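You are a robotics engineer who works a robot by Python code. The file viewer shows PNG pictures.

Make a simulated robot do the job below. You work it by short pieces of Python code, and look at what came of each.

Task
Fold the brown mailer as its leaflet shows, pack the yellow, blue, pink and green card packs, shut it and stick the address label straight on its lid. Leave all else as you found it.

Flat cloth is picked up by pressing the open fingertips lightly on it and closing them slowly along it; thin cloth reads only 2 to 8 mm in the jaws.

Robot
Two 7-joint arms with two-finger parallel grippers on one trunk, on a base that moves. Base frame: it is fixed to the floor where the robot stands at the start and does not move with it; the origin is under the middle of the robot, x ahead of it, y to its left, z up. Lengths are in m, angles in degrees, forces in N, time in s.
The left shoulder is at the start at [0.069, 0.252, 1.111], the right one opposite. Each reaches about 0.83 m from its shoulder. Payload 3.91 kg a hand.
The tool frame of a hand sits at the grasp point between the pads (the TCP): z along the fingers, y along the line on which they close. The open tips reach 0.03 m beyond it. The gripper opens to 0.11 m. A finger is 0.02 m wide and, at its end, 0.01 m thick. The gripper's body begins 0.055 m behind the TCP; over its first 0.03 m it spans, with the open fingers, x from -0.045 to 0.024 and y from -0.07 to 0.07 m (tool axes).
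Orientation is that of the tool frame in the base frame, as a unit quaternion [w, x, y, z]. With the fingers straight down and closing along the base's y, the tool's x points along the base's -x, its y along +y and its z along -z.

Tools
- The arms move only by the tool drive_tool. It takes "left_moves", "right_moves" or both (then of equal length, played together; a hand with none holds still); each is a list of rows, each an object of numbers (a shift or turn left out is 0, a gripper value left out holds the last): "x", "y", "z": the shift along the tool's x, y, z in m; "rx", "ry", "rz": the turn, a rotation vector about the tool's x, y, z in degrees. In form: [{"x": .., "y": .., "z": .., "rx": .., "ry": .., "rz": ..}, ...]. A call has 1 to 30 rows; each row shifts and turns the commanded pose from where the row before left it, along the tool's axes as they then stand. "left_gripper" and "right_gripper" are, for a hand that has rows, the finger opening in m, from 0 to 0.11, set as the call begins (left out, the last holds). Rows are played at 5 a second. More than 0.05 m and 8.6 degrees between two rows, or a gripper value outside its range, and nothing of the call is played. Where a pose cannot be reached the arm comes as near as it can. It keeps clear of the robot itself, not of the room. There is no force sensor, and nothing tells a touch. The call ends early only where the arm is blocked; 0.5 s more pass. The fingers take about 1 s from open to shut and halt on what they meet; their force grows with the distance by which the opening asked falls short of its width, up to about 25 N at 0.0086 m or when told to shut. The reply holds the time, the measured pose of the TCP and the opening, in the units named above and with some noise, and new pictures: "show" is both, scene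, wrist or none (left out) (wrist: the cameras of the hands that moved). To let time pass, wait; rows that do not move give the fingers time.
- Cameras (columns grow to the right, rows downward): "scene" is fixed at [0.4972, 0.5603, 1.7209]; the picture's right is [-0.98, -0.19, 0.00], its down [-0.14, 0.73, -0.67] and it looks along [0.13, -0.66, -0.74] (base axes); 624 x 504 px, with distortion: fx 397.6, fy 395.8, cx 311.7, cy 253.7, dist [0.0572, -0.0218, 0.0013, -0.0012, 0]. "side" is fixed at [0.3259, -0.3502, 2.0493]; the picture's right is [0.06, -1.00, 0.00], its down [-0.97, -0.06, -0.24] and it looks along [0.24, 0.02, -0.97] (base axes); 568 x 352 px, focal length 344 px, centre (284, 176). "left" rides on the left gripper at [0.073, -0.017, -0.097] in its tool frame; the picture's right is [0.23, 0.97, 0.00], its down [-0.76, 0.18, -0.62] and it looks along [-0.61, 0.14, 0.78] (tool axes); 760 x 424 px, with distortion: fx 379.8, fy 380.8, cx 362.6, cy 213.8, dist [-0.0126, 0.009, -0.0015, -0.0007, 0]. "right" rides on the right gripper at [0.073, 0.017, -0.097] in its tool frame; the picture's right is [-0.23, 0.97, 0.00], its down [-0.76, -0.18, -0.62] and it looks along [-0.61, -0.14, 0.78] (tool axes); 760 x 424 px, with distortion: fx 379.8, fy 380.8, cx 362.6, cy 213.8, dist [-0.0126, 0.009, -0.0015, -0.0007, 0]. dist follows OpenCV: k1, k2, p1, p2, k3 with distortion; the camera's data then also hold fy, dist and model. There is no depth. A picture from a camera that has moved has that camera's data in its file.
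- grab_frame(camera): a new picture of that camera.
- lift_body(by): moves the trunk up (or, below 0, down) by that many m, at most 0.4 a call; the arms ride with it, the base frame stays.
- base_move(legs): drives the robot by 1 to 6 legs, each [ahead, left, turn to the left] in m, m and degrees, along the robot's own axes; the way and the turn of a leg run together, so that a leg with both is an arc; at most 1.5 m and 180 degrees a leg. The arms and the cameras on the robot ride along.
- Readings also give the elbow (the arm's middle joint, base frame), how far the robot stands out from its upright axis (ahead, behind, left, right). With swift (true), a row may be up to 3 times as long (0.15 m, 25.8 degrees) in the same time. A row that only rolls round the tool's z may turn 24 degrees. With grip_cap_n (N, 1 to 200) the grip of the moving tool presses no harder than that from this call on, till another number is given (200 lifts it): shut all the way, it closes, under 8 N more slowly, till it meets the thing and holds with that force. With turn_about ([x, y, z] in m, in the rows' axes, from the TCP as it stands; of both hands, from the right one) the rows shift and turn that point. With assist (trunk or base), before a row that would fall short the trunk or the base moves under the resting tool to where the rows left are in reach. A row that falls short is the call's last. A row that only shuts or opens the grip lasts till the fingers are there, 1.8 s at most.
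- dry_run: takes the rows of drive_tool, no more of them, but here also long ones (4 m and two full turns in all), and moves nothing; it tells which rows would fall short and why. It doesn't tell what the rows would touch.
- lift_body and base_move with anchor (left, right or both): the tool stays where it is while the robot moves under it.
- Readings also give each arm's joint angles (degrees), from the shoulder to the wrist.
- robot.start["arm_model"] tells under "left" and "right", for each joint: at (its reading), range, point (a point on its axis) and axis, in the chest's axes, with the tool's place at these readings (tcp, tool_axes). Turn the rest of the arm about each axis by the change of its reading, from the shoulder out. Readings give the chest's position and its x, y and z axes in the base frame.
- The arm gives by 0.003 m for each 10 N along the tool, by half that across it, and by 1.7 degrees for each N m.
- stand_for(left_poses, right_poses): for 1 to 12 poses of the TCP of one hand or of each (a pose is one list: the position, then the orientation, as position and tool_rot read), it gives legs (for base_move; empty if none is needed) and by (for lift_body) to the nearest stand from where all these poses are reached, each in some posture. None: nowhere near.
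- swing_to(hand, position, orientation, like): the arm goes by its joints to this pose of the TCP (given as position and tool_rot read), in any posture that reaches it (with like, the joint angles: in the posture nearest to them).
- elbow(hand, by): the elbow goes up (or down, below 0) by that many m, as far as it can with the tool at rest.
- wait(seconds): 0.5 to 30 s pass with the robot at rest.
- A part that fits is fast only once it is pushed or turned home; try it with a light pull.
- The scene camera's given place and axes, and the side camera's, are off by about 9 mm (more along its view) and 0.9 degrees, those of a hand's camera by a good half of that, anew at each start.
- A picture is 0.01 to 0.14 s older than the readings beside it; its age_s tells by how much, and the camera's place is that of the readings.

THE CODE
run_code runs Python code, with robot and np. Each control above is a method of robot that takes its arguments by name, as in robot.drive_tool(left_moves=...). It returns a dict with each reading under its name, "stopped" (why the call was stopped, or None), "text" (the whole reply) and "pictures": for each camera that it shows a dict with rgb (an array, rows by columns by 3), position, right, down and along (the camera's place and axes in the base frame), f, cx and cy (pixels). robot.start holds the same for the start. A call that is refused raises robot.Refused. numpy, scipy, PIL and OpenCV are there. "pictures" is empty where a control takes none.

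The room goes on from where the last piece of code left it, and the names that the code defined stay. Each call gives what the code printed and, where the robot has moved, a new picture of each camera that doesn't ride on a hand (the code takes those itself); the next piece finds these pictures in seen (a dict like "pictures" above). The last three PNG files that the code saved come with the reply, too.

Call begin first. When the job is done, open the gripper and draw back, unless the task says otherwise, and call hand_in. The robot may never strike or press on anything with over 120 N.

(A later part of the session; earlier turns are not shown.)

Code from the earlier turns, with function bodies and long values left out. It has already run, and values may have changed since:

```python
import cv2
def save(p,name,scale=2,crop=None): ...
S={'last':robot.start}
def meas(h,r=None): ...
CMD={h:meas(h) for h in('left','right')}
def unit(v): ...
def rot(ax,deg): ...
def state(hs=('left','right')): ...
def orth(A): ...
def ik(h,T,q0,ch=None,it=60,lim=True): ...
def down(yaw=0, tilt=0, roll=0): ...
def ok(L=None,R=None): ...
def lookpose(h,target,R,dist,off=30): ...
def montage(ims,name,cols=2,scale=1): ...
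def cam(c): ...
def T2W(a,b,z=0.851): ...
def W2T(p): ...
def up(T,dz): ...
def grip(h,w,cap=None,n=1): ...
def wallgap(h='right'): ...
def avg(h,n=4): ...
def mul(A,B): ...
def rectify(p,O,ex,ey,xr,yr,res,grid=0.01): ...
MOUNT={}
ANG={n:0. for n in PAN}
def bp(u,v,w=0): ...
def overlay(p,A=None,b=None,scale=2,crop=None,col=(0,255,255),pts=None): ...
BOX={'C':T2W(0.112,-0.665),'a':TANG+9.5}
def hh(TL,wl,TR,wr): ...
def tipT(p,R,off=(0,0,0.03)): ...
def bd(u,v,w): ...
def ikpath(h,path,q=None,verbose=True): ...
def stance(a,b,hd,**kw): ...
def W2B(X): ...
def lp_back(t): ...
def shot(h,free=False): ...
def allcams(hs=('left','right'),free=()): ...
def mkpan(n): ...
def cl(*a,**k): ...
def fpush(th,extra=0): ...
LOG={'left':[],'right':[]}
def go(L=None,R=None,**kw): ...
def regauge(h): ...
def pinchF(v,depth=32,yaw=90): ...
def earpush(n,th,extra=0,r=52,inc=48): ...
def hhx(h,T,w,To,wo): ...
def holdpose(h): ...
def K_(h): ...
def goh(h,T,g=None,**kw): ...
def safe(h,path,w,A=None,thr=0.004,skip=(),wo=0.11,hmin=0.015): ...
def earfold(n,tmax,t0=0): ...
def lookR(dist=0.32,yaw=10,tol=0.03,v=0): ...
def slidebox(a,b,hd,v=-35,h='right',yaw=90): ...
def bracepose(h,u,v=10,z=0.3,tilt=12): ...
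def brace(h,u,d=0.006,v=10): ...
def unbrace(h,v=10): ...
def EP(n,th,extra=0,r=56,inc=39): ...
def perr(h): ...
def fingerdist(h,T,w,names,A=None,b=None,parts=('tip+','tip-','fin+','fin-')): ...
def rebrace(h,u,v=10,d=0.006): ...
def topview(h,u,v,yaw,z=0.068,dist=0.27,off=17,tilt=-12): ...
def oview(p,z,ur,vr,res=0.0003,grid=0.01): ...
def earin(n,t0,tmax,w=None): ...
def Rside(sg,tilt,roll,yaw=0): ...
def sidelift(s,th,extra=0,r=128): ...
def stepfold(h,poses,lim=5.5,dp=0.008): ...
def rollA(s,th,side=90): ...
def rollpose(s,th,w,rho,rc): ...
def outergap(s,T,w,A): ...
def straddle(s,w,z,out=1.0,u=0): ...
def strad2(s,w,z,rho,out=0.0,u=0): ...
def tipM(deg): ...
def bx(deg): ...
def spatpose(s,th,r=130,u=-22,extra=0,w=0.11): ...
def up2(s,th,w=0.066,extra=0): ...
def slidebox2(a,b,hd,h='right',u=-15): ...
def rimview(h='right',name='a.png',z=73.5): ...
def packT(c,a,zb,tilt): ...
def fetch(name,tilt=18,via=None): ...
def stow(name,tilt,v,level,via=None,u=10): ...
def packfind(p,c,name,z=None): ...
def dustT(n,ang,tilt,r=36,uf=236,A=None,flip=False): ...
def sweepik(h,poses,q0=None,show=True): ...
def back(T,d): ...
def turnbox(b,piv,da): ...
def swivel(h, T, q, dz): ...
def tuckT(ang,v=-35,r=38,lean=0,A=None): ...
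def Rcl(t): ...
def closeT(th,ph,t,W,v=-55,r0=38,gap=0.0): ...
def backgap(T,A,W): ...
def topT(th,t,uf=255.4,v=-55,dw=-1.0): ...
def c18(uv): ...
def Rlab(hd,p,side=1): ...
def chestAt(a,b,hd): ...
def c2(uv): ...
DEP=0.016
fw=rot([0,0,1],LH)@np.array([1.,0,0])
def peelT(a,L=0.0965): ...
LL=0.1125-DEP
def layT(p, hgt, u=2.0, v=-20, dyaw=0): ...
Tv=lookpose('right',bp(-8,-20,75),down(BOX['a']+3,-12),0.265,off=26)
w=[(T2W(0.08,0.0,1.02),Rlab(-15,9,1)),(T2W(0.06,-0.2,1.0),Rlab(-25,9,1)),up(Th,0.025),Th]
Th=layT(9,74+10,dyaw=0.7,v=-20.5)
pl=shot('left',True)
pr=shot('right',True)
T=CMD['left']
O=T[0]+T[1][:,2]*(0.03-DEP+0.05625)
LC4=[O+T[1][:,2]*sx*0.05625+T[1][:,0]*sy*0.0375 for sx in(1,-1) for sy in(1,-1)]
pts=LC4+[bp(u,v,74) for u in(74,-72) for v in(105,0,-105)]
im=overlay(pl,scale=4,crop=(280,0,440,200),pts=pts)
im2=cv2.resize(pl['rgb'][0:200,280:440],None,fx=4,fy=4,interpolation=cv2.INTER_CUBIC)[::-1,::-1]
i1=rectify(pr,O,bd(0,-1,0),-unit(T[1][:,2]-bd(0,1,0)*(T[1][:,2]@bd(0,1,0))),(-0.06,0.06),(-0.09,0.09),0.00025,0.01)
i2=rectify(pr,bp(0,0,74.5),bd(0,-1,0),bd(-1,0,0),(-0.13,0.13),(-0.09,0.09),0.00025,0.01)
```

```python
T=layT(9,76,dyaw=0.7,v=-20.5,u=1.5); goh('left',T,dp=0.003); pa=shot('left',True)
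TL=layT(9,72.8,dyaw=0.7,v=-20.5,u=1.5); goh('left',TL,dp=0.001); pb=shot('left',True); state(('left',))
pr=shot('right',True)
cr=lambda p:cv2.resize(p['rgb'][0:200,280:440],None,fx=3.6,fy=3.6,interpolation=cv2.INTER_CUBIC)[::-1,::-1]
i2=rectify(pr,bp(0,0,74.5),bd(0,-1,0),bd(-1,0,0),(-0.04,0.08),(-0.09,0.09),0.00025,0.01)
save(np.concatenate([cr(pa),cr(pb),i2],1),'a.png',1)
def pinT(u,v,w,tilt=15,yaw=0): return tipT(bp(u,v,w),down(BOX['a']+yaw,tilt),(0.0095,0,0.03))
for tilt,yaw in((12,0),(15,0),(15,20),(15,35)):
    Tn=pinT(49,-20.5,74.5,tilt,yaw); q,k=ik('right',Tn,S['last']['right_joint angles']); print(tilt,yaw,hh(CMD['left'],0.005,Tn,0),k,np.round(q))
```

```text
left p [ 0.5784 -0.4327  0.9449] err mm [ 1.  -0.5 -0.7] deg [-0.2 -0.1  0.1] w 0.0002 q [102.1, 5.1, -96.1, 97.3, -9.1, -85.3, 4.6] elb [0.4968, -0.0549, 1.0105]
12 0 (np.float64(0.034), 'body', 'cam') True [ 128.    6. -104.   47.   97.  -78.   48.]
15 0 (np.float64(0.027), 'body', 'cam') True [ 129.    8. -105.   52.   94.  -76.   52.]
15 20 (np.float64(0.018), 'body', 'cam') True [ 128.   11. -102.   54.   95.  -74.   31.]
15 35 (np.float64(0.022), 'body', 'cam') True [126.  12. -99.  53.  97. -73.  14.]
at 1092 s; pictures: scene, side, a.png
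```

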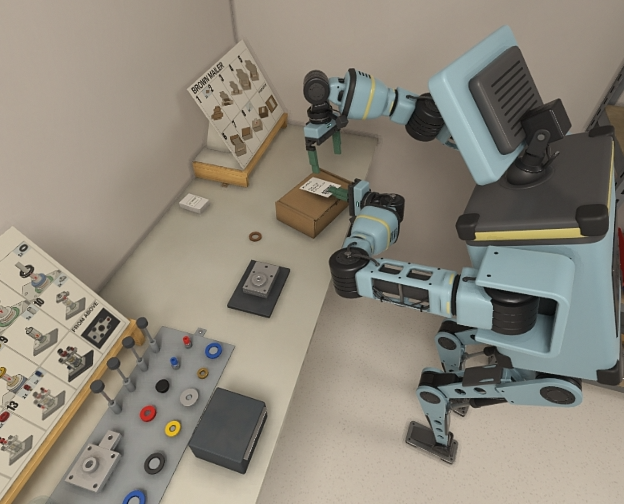

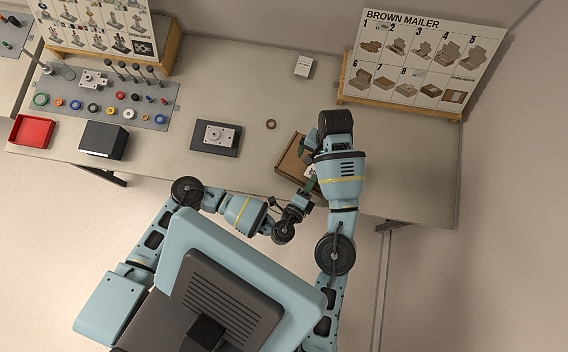

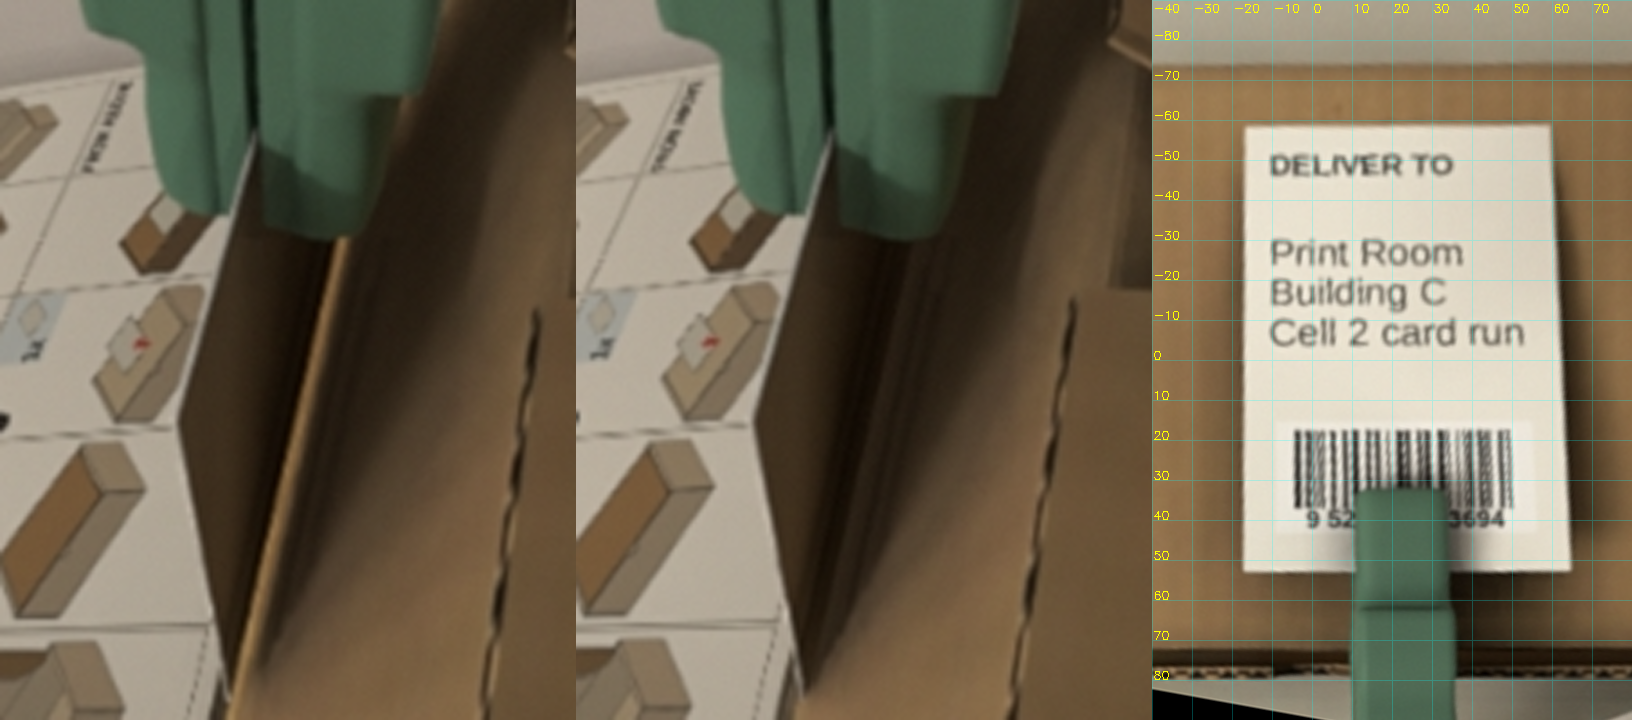

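```python
w=[pinT(47,-20.5,150,5),pinT(49,-20.5,100,12),pinT(49,-20.5,82,12)]
if safe('right',w,0.0):
    goh('right',w[0],0.0); goh('right',w[1:],dp=0.012); p0=shot('right',True)
    goh('right',pinT(49,-20.5,76,12),dp=0.002); pa=shot('left',True); state(('right',))
    goh('right',pinT(49,-20.5,72,12),dp=0.001); pb=shot('left',True); state()
    pr=shot('right',True)
    cr=lambda p:cv2.resize(p['rgb'][0:260,280:460],None,fx=2.8,fy=2.8,interpolation=cv2.INTER_CUBIC)[::-1,::-1]
    save(np.concatenate([cr(pa),cr(pb)],1),'a.png',1); montage([p0['rgb'][::-1,::-1],pr['rgb'][::-1,::-1]],'b.png',2)
```

```text
right p [ 0.6733 -0.4808  0.9652] err mm [-10.6   5.    4.9] deg [0.8 1.7 0.4] w 0.0001 q [128.0, 6.8, -105.2, 48.1, 98.8, -79.3, 48.5] elb [0.347, -0.5463, 1.1635]
left p [ 0.5779 -0.4327  0.9446] err mm [ 0.5 -0.5 -1. ] deg [-0.2 -0.1  0.1] w 0.0002 q [101.3, 5.0, -96.8, 96.6, -9.7, -85.0, 5.3] elb [0.4981, -0.0551, 1.0164]
right p [ 0.6724 -0.4796  0.9601] err mm [-11.5   6.2   3.8] deg [0.8 1.7 0.4] w 0.0001 q [127.7, 6.9, -105.3, 48.3, 98.6, -79.0, 48.8] elb [0.3464, -0.5495, 1.1644]
at 1097 s; pictures: scene, side, a.png, b.png
```

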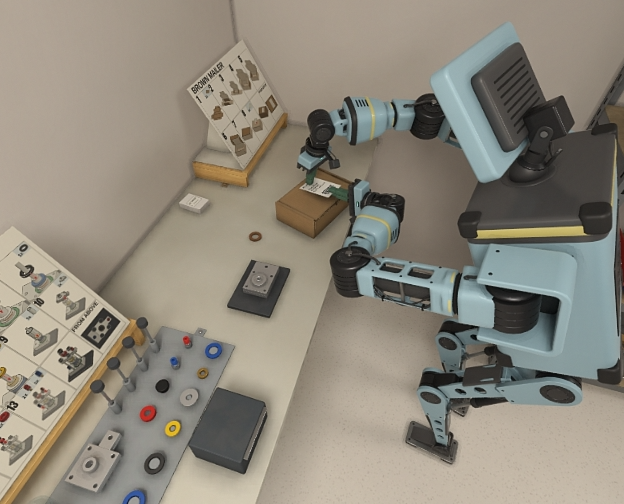

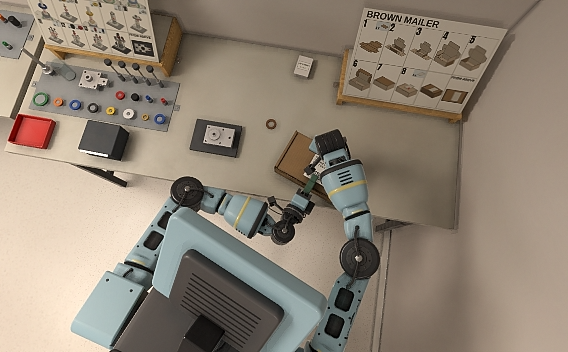

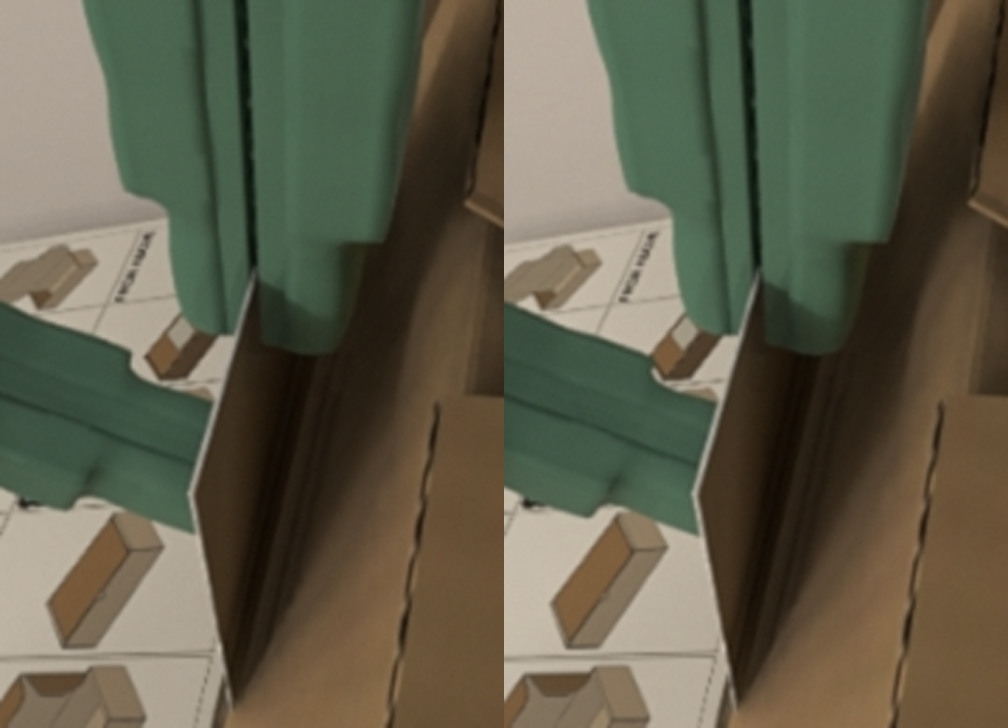

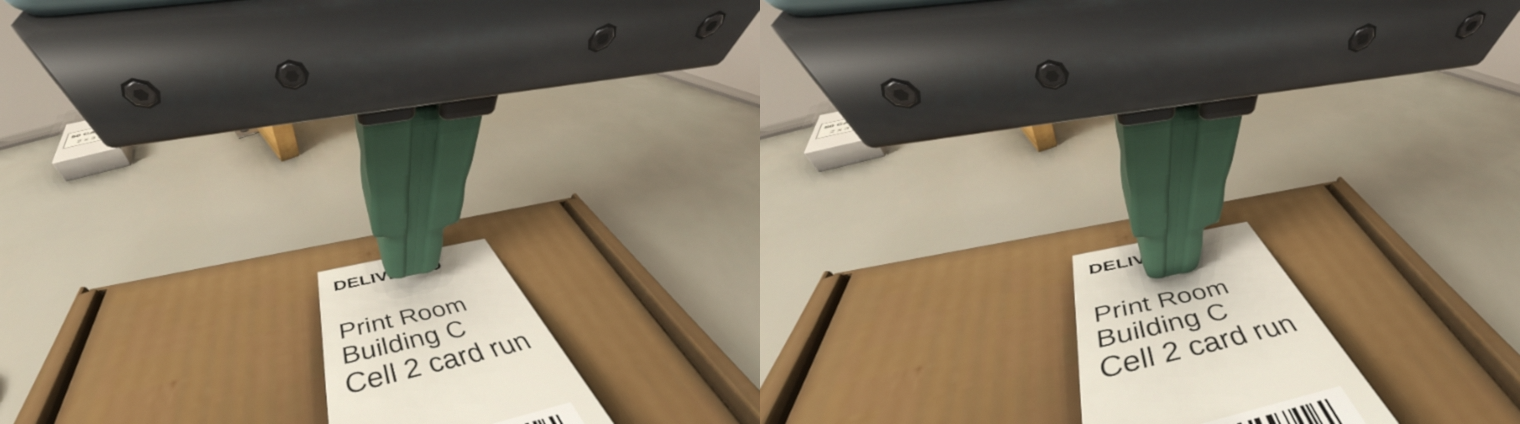

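```python
goh('right',up(CMD['right'],0.008),dp=0.003)
ps=[];rs=[]
for i in range(6): S['last']=robot.wait(seconds=0.5); ps.append(meas('right')[0]); rs.append(meas('right')[1])
CMD['right']=(np.mean(ps,0),orth(np.mean(rs,0))); LOG['right'].clear(); print(W2B(CMD['right'][0]+CMD['right'][1]@[0.0095,0,0.03]))
w=[pinT(48,-20.5,84,16),pinT(48,-20.5,77,16),pinT(48,-20.5,70,16)]
print(hh(CMD['left'],0.005,w[-1],0))
if ok(R=w):
    goh('right',w[0],dp=0.005); state(('right',)); goh('right',w[1],dp=0.002); state(('right',)); pa=shot('right',True)
    goh('right',pinT(48,-20.5,72,16),dp=0.001); state(); pb=shot('right',True); pl=shot('left',True)
    cr2=lambda p:cv2.resize(p['rgb'][::-1,::-1][180:340,290:530],None,fx=3,fy=3,interpolation=cv2.INTER_CUBIC)
    save(np.concatenate([cr2(pa),cr2(pb)],1),'a.png',1); save(cr(pl).copy(),'b.png',1)
```

```text
[ 35.5491 -20.0964  84.1114]
(np.float64(0.022), 'body', 'cam')
right p [ 0.6818 -0.4837  0.9684] err mm [ 0.8  0.7 -0.1] deg [ 0.2  0.3 -0.2] w 0.0001 q [128.9, 8.4, -106.0, 52.4, 94.7, -75.3, 52.6] elb [0.3432, -0.5548, 1.1667]
right p [ 0.6835 -0.4837  0.9624] err mm [2.5 0.7 0.9] deg [0.3 0.3 0.1] w 0.0001 q [128.1, 8.2, -106.0, 52.0, 94.3, -74.8, 52.5] elb [0.3442, -0.5572, 1.1652]
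left p [ 0.5779 -0.4327  0.9446] err mm [ 0.5 -0.5 -1. ] deg [-0.2 -0.1  0.1] w 0.0002 q [101.3, 5.0, -96.8, 96.6, -9.7, -85.0, 5.3] elb [0.4981, -0.0551, 1.0164]
right p [ 0.6809 -0.4851  0.9588] err mm [-0.1 -0.7  2.3] deg [0.2 0.2 0.1] w 0.0001 q [128.0, 8.6, -106.1, 52.7, 93.9, -74.5, 52.9] elb [0.3403, -0.5551, 1.1649]
at 1104 s; pictures: scene, side, a.png, b.png
```

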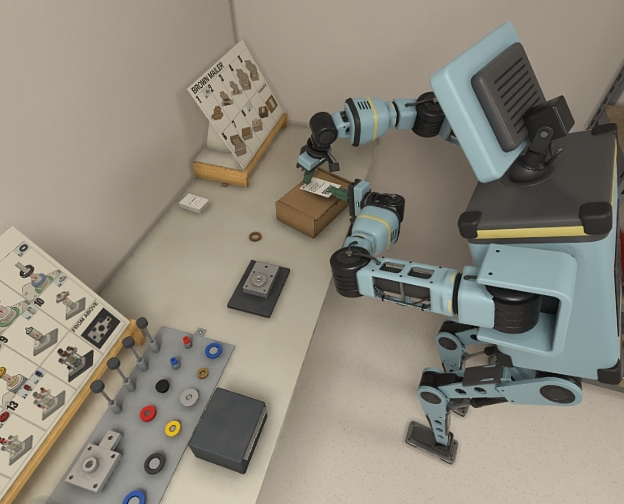

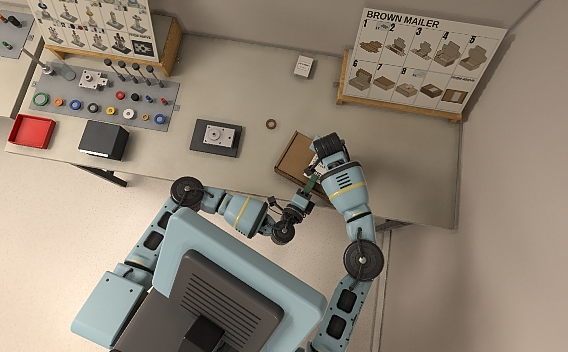

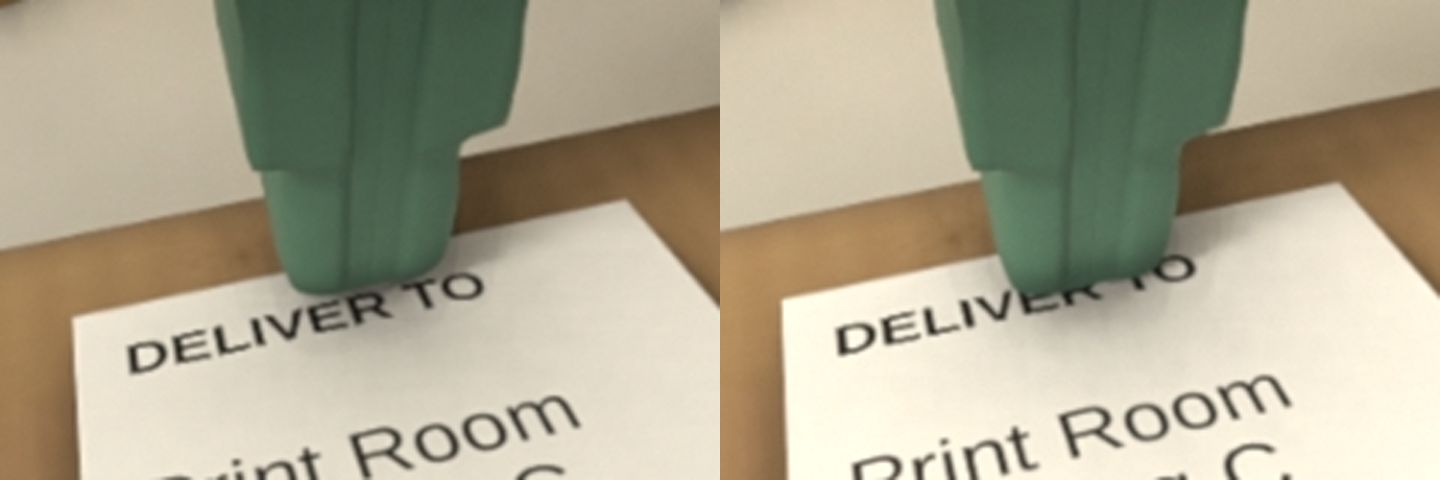

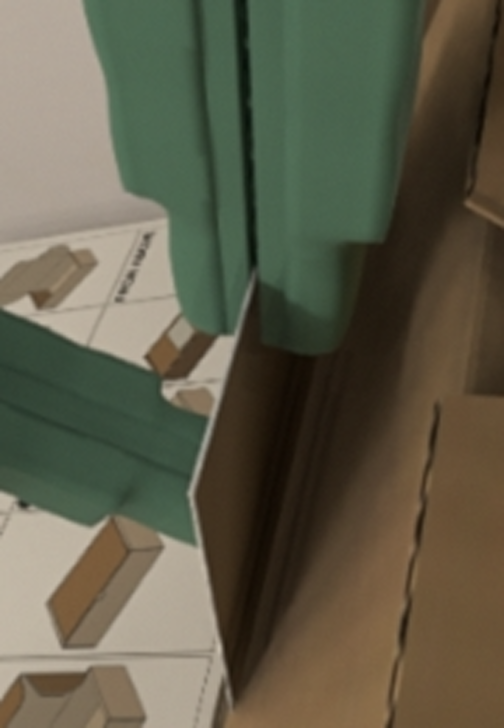

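```python
goh('right',pinT(48,-20.5,71,16),dp=0.001)
T=CMD['left']; T1=up(T,0.0015)
goh('left',T1,0.0045,dp=0.0005); grip('left',0.0045,n=2); pa=shot('left',True)
goh('left',back(T1,0.008),dp=0.001); pb=shot('left',True); qb=shot('right',True)
goh('left',back(T1,0.022),dp=0.001); pc=shot('left',True); qc=shot('right',True); state()
save(np.concatenate([cr(pa),cr(pb),cr(pc)],1),'a.png',1); montage([qb['rgb'][::-1,::-1],qc['rgb'][::-1,::-1]],'b.png',2)
```

```text
left width 0.0041 
left p [ 0.5572 -0.4221  0.9503] err mm [-0.7  0.4 -0.2] deg [-0.2 -0.1  0.1] w 0.004 q [100.8, 5.7, -96.6, 101.3, -10.2, -88.9, 4.4] elb [0.4999, -0.0494, 1.0091]
right p [ 0.6802 -0.4835  0.9577] err mm [-0.8  0.9  2.2] deg [ 0.1  0.2 -0.1] w 0.0001 q [127.8, 8.7, -106.1, 53.1, 93.7, -74.3, 53.2] elb [0.3404, -0.5591, 1.1645]
at 1111 s; pictures: scene, side, a.png, b.png
```

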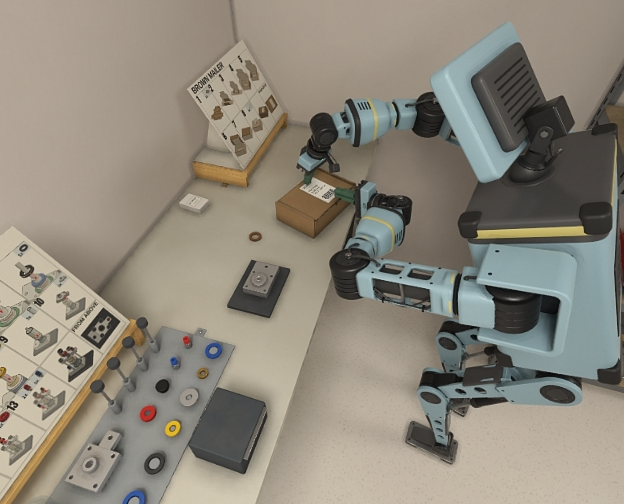

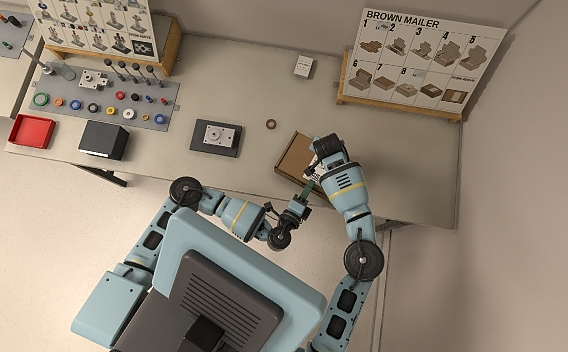

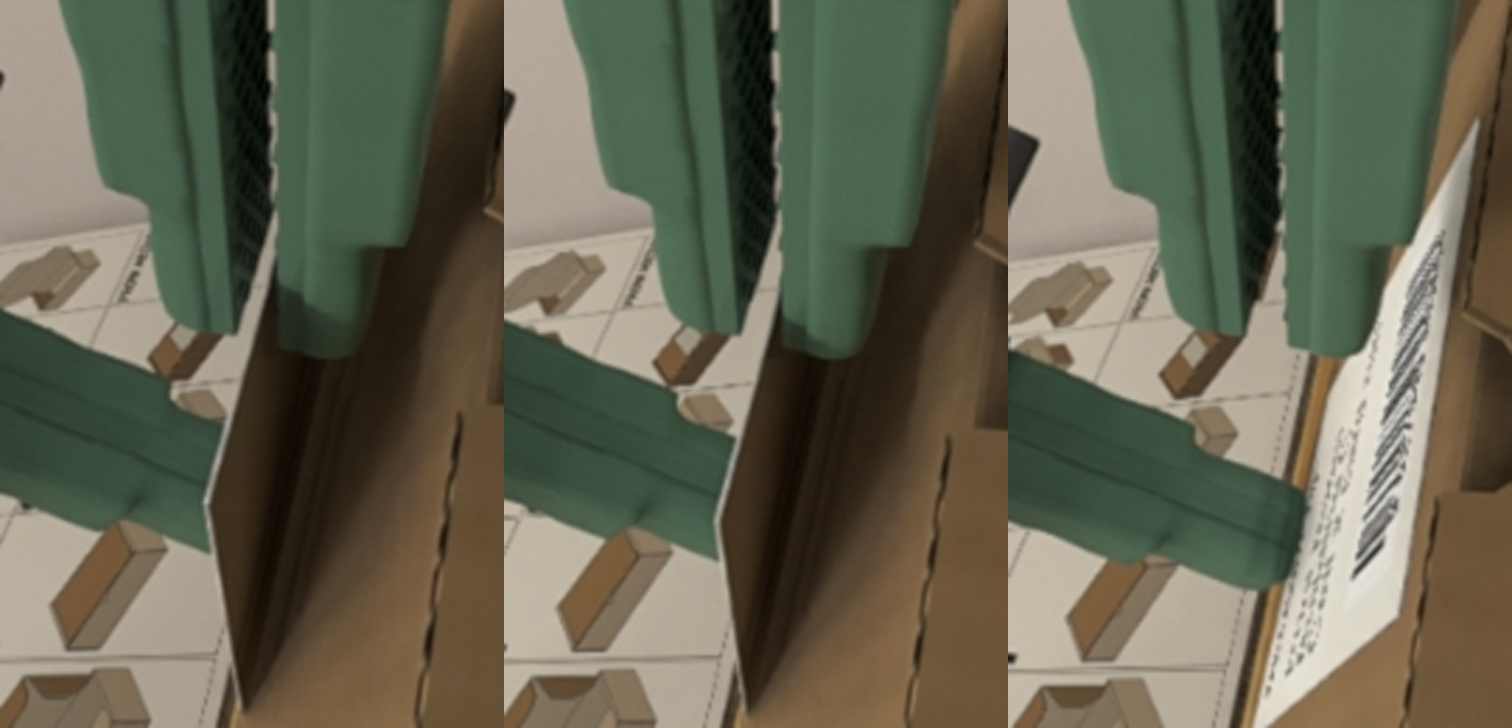

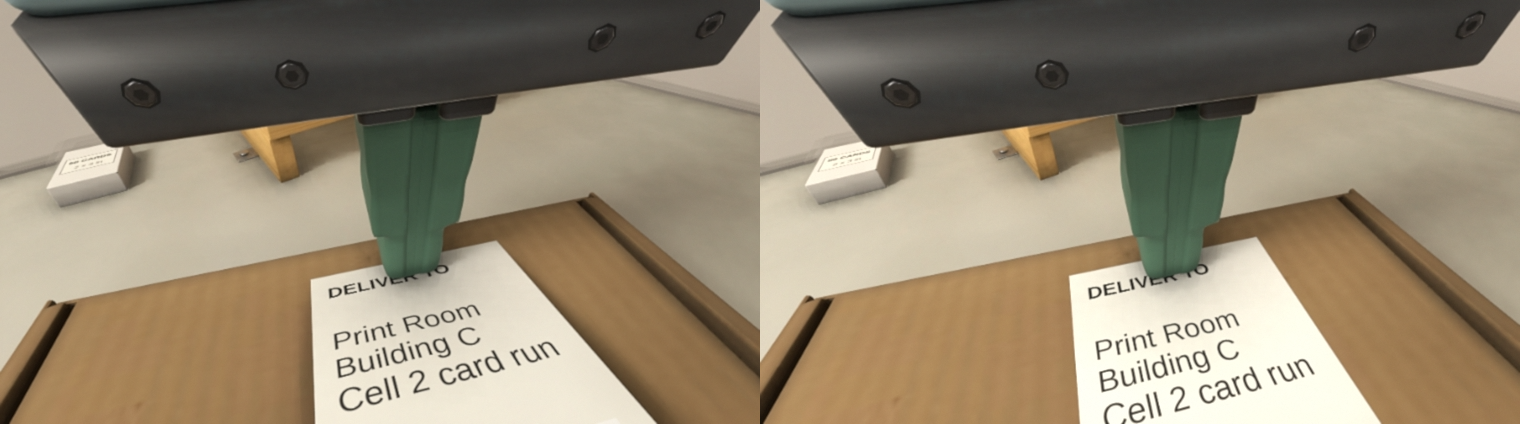

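```python
w=[(CMD['left'][0]+bd(-0.02,0,0.01),CMD['left'][1]),(CMD['left'][0]+bd(-0.03,0.17,0.03),Rlab(BOX['a']-25,9,1))]
ikpath('left',w)
if safe('left',w,0.005): goh('left',w,dp=0.015)
pr=shot('right',True); pl=shot('left',True)
n_=unit(bd(np.sin(np.radians(-1.6)),0,1)); ey=-unit(bd(1,0,np.tan(np.radians(1.6))))
i2=rectify(pr,bp(0,0,72.3),bd(0,-1,0),ey,(-0.13,0.13),(-0.09,0.03),0.00025,0.01)
save(i2,'a.png',1); save(pl['rgb'].transpose(1,0,2)[::-1].copy(),'b.png',1)
```

```text
True [101.   6. -96. 106.  -9. -93.   3.] elbow [-0.07 -0.06  1.01]
True [ 109.   49. -100.  124.  -12.  -43.    5.] elbow [-0.1   0.18  1.07]
at 1114 s; pictures: scene, side, a.png, b.png
```

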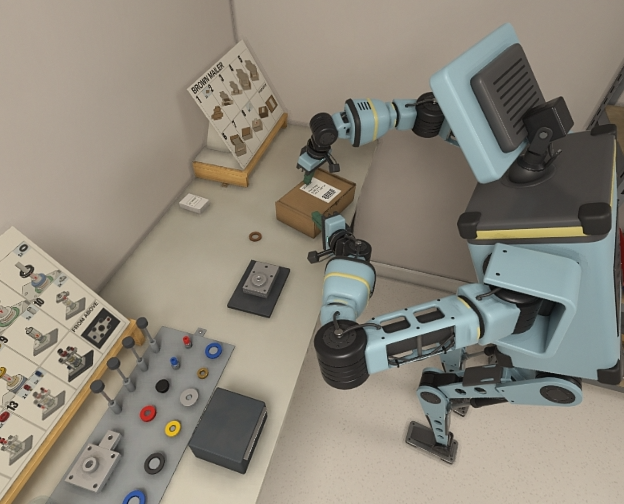

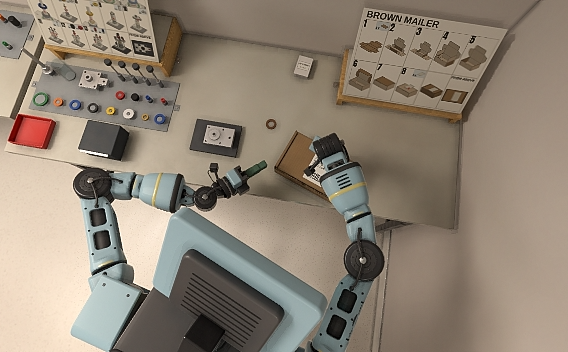

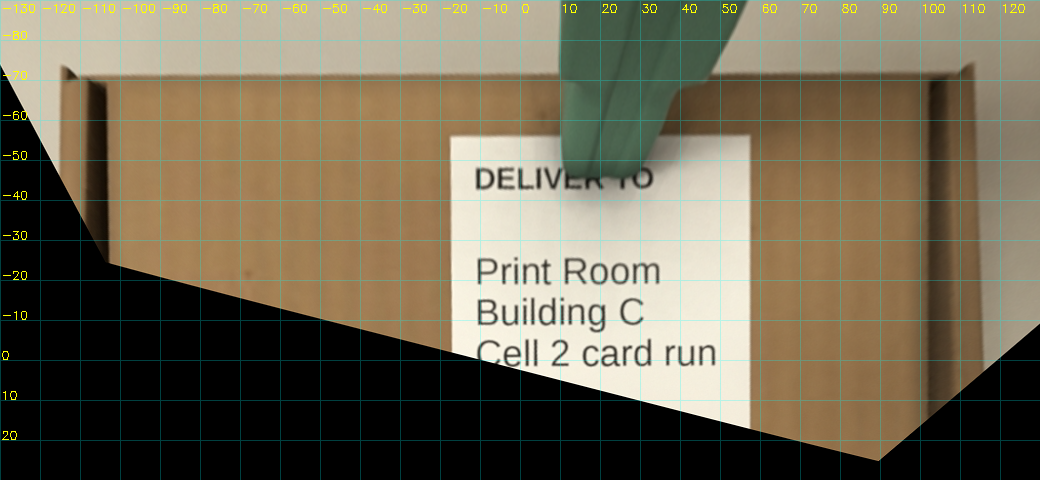

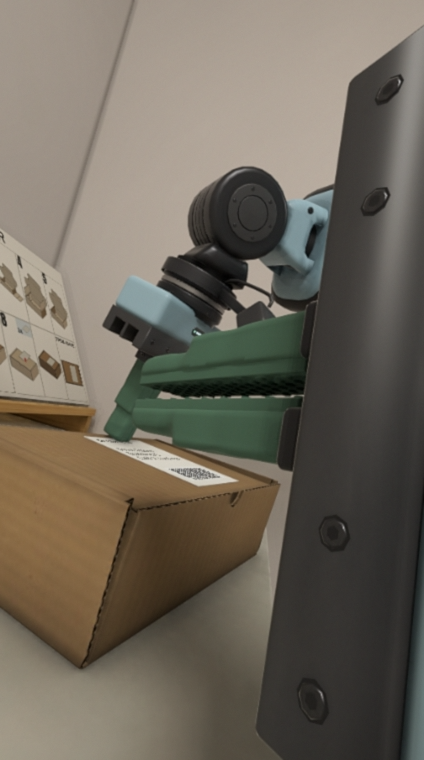

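```python
def wl_(u): return 73.5-(48-u)*0.030
def dab(u,v,tilt,extra=0,want=3.2,maxd=11):
    w0=wl_(u)-extra
    goh('right',pinT(u,v,wl_(u)+9,tilt),dp=0.012); e0=avg('right',2)[0][2]
    d=3.5; goh('right',pinT(u,v,w0,tilt),dp=0.004)
    while True:
        if not goh('right',pinT(u,v,w0-d,tilt),dp=0.002): break
        e=avg('right',3)[0][2]-e0
        if e>=want-0.7 or d+extra>=maxd: break
        d+=min(2,max(1,want-e))
    print(u,v,'cmd w',round(w0-d,1),'give',round(e,1),'surface',round(w0-d+e,1)); goh('right',pinT(u,v,wl_(u)+9,tilt),dp=0.006); return w0-d+e
print(ok(R=[pinT(42,3,82,16),pinT(42,-44,82,16),pinT(42,-44,68,16)]))
goh('right',pinT(48,-20.5,69.5,16),dp=0.001); print(avg('right',3)[0]); goh('right',pinT(48,-20.5,83,16),dp=0.005)
for v in(3,-44): dab(40,v,15)
for v in(-44,-20.5,3): dab(12,v,10)
pl=shot('left',True); save(pl['rgb'].transpose(1,0,2)[::-1].copy(),'b.png',1.3)
```

```text
True
[-0.8209  0.857   3.5436]
40 3 cmd w 68.6 give 3.0 surface 71.6
40 -44 cmd w 69.8 give 3.0 surface 72.8
12 -44 cmd w 68.9 give 5.1 surface 74.0
12 -20.5 cmd w 68.9 give 2.8 surface 71.7
12 3 cmd w 68.9 give 3.6 surface 72.5
at 1150 s; pictures: scene, side, b.png
```

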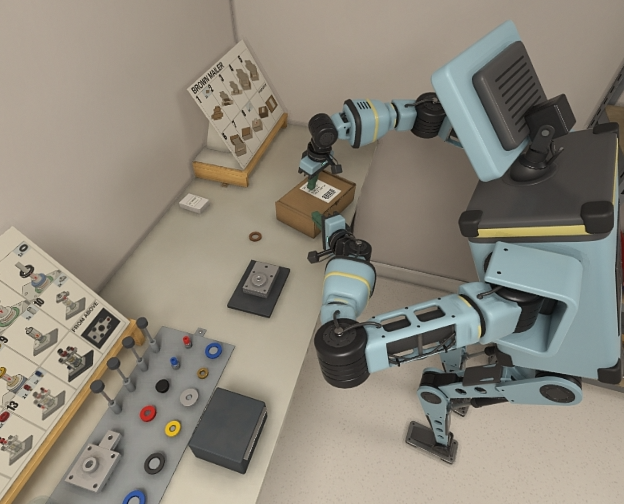

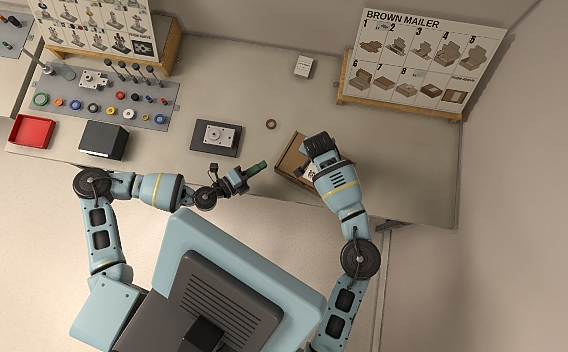

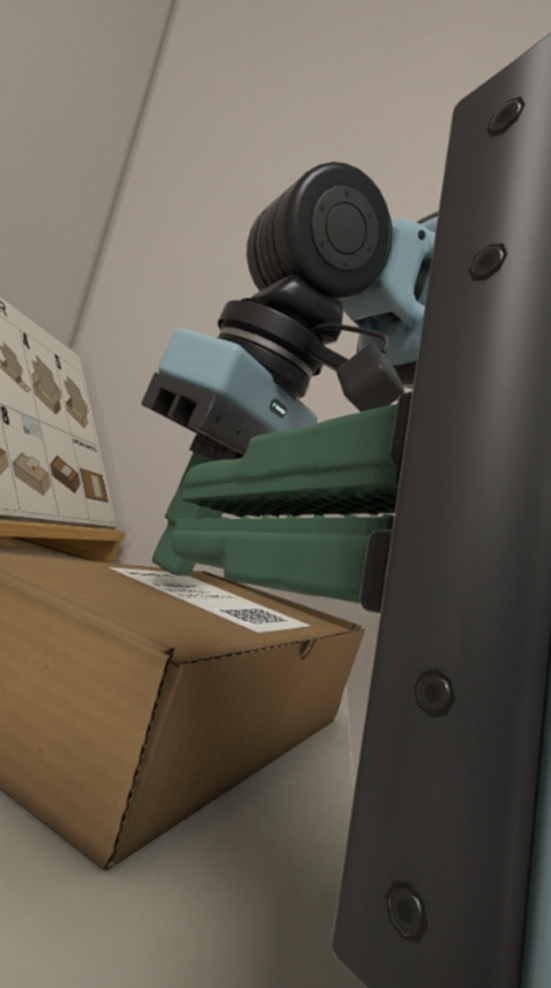

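```python
print(hh(CMD['left'],0.005,pinT(-44,3,66,4),0),hh(CMD['left'],0.005,pinT(-18,3,66,6),0))
for v in(3,-20.5,-44): dab(-18,v,6)
for v in(-44,-20.5,3): dab(-45,v,4)
dab(-6,-20.5,4,want=4.5)
goh('right',pinT(-6,-20.5,130,4),dp=0.02)
pl=shot('left',True); save(pl['rgb'].transpose(1,0,2)[::-1].copy(),'b.png',1.3)
```

```text
(np.float64(0.063), 'tip+', 'body') (np.float64(0.076), 'tip+', 'body')
-18 3 cmd w 66.3 give 3.1 surface 69.4
-18 -20.5 cmd w 68.0 give 3.9 surface 71.9
-18 -44 cmd w 68.0 give 3.7 surface 71.7
-45 -44 cmd w 66.1 give 3.1 surface 69.2
-45 -20.5 cmd w 65.2 give 2.6 surface 67.9
-45 3 cmd w 65.3 give 2.7 surface 68.0
-6 -20.5 cmd w 65.1 give 4.4 surface 69.5
at 1204 s; pictures: scene, side, b.png
```

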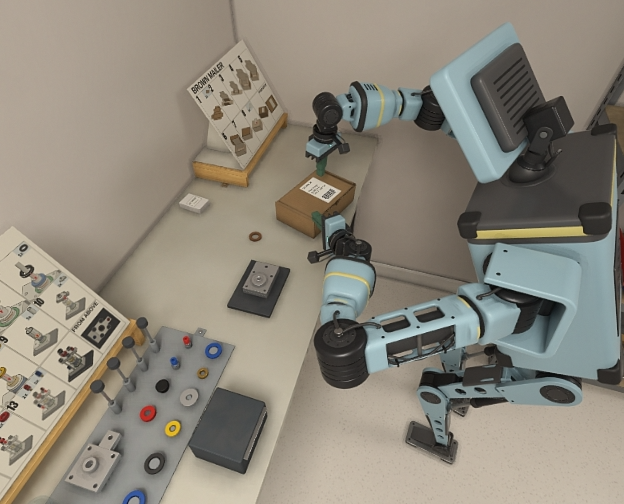

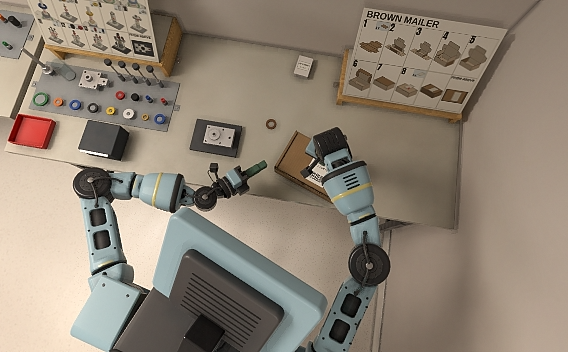

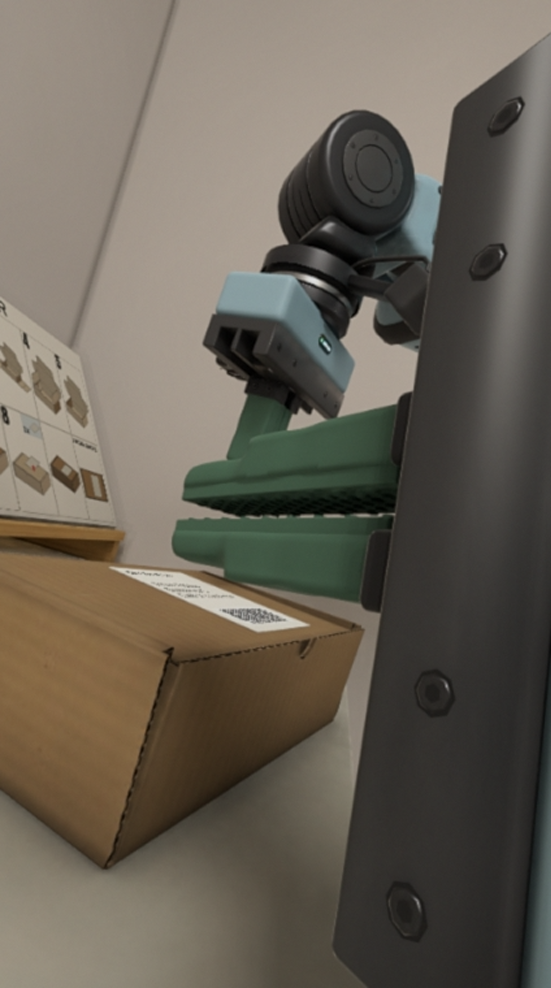

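```python
Tv=lookpose('right',bp(-18,-10,75),down(BOX['a']+10,-8),0.27,off=21)
def topshot():
    if ok(R=[Tv]): goh('right',Tv,0.11)
    p=shot('right',True); return rectify(p,bp(0,0,72.3),bd(0,-1,0),ey,(-0.125,0.125),(-0.085,0.085),0.0003,0.01),p
i1,p1=topshot(); state(('right',))
goh('right',pinT(-6,-20.5,120,4),0.0); goh('right',pinT(-6,-20.5,80,4),dp=0.012); goh('right',pinT(-6,-20.5,69.0,4),dp=0.002); qa=shot('right',True); print(avg('right',3)[0])
goh('right',pinT(0,-20.5,69.2,4),dp=0.001); qb=shot('right',True); print(avg('right',3)[0])
goh('right',pinT(0,-20.5,85,4),dp=0.004); goh('right',pinT(0,-20.5,130,4),dp=0.02)
i2,p2=topshot()
save(np.concatenate([i1,i2],1),'a.png',1); montage([qa['rgb'][::-1,::-1],qb['rgb'][::-1,::-1]],'b.png',2)
```

```text
right p [ 0.6267 -0.4349  1.0835] err mm [-0.9 -0.3 -0.1] deg [ 0.4  0.1 -0.1] w 0.1096 q [134.0, -4.0, -93.2, 26.9, 105.6, -108.7, 31.6] elb [0.3559, -0.4823, 1.2056]
[ 1.0953 -0.4043  2.4104]
[-0.4106  0.3331  1.3104]
at 1217 s; pictures: scene, side, a.png, b.png
```

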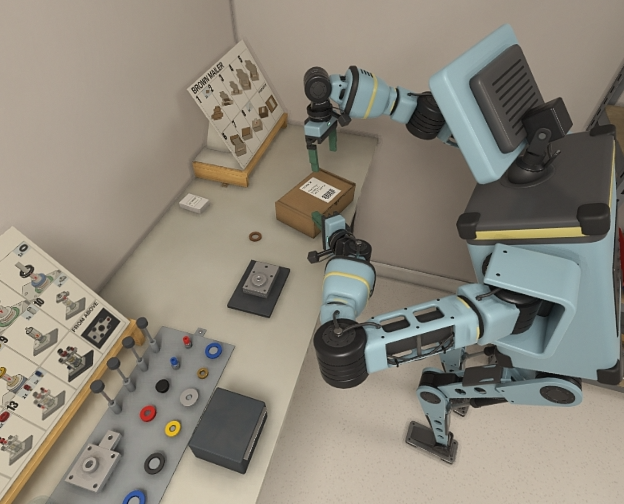

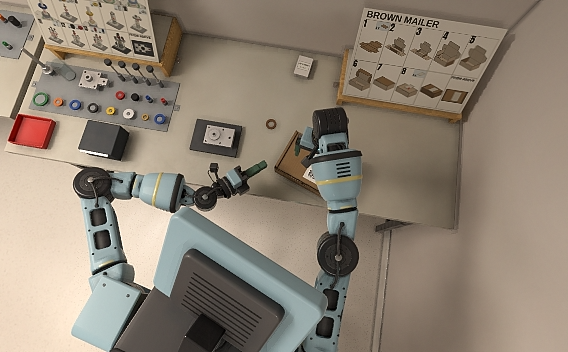

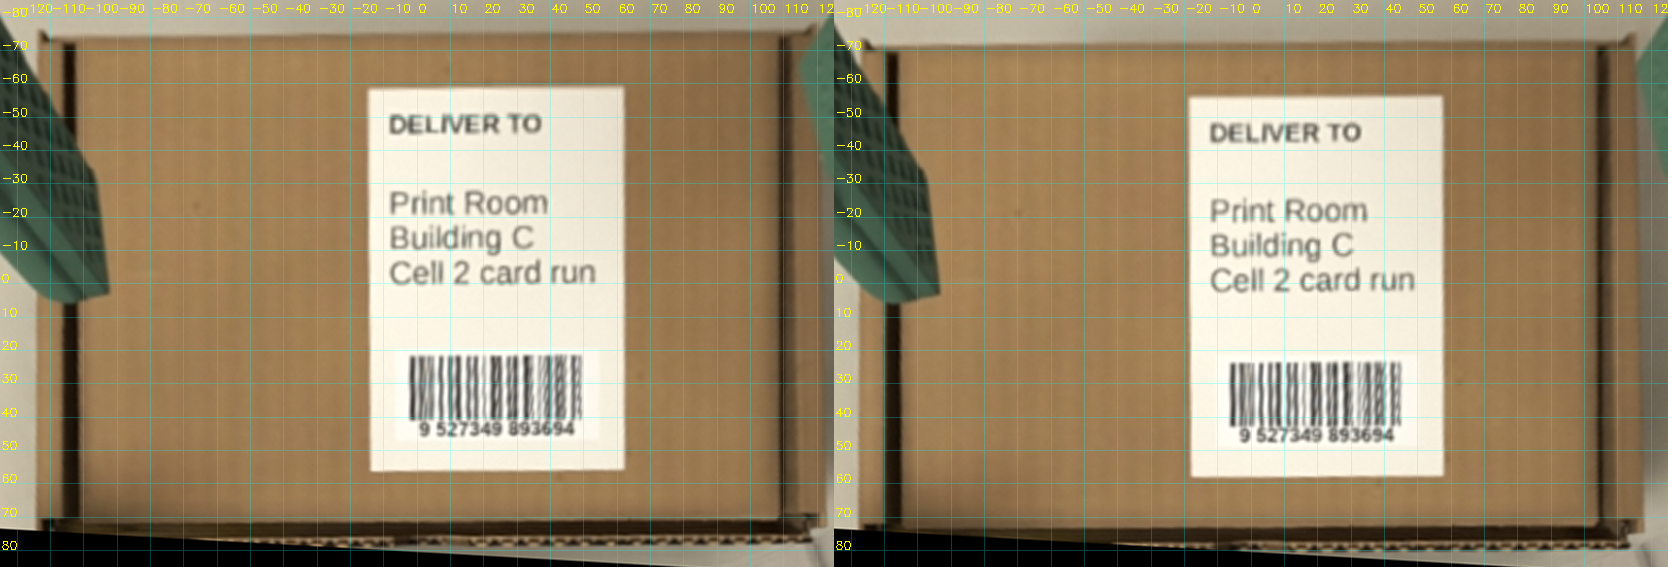

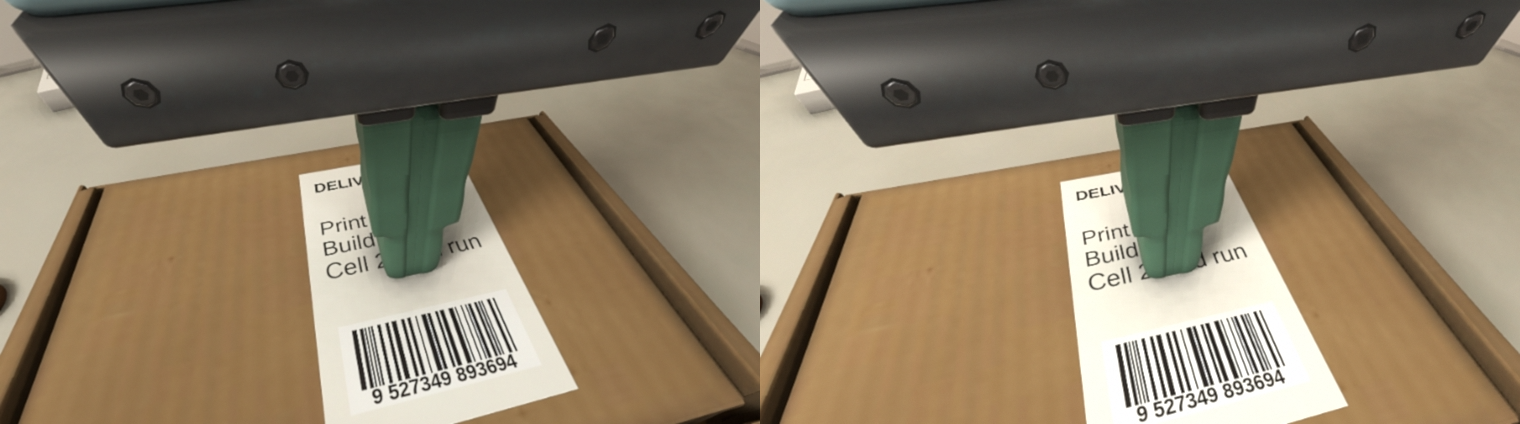

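```python
wl=[(CMD['left'][0]+bd(-0.03,0.06,0.06),CMD['left'][1]),(T2W(-0.04,0.02,1.10),down(-20,20))]
wr=[(T2W(0.02,-0.52,1.12),down(-20,5)),(T2W(-0.08,-0.60,1.12),down(-20,5))]
if safe('left',wl,0.005): goh('left',wl); grip('left',0.11,n=2)
if safe('right',wr,0.11): goh('right',wr,0.11)
S['last']=robot.wait(seconds=10); state(); print(wallgap())
s0=robot.start['pictures']; a=cam('side')['rgb']; b=cam('scene')['rgb']
up2=lambda im,f:cv2.resize(im,None,fx=f,fy=f,interpolation=cv2.INTER_CUBIC)
save(np.concatenate([up2(s0['side']['rgb'][:240,:480],2.4),up2(a[:240,:480],2.4)],0),'a.png',1)
save(np.concatenate([up2(s0['scene']['rgb'][:,:420],1.8),up2(b[:,:420],1.8)],1),'b.png',1)
```

```text
left hand would fall short: row 5, 6, 7 (row 5: joint 4 at its end (1 is at the shoulder); short by 0.034 m and 18.0 degrees; another posture of the arm reaches the last pose; with assist the robot looks for a place from which the rows are in reach)
left p [ 0.6072 -0.2582  0.9797] err mm [-1.6 -0.7 -0.8] deg [-0.2 -0.2  0.1] w 0.004 q [110.3, 49.3, -101.1, 124.7, -13.7, -43.2, 6.9] elb [0.4953, 0.1904, 1.0762]
right p [ 0.4236 -0.5877  1.1207] err mm [-0.6 -1.4  0.7] deg [-0.2  0.  -0.1] w 0.1094 q [142.6, 52.1, -87.6, 103.1, 105.6, -104.2, 54.7] elb [0.1583, -0.7292, 1.2099]
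0.177
at 1230 s; pictures: scene, side, a.png, b.png
```

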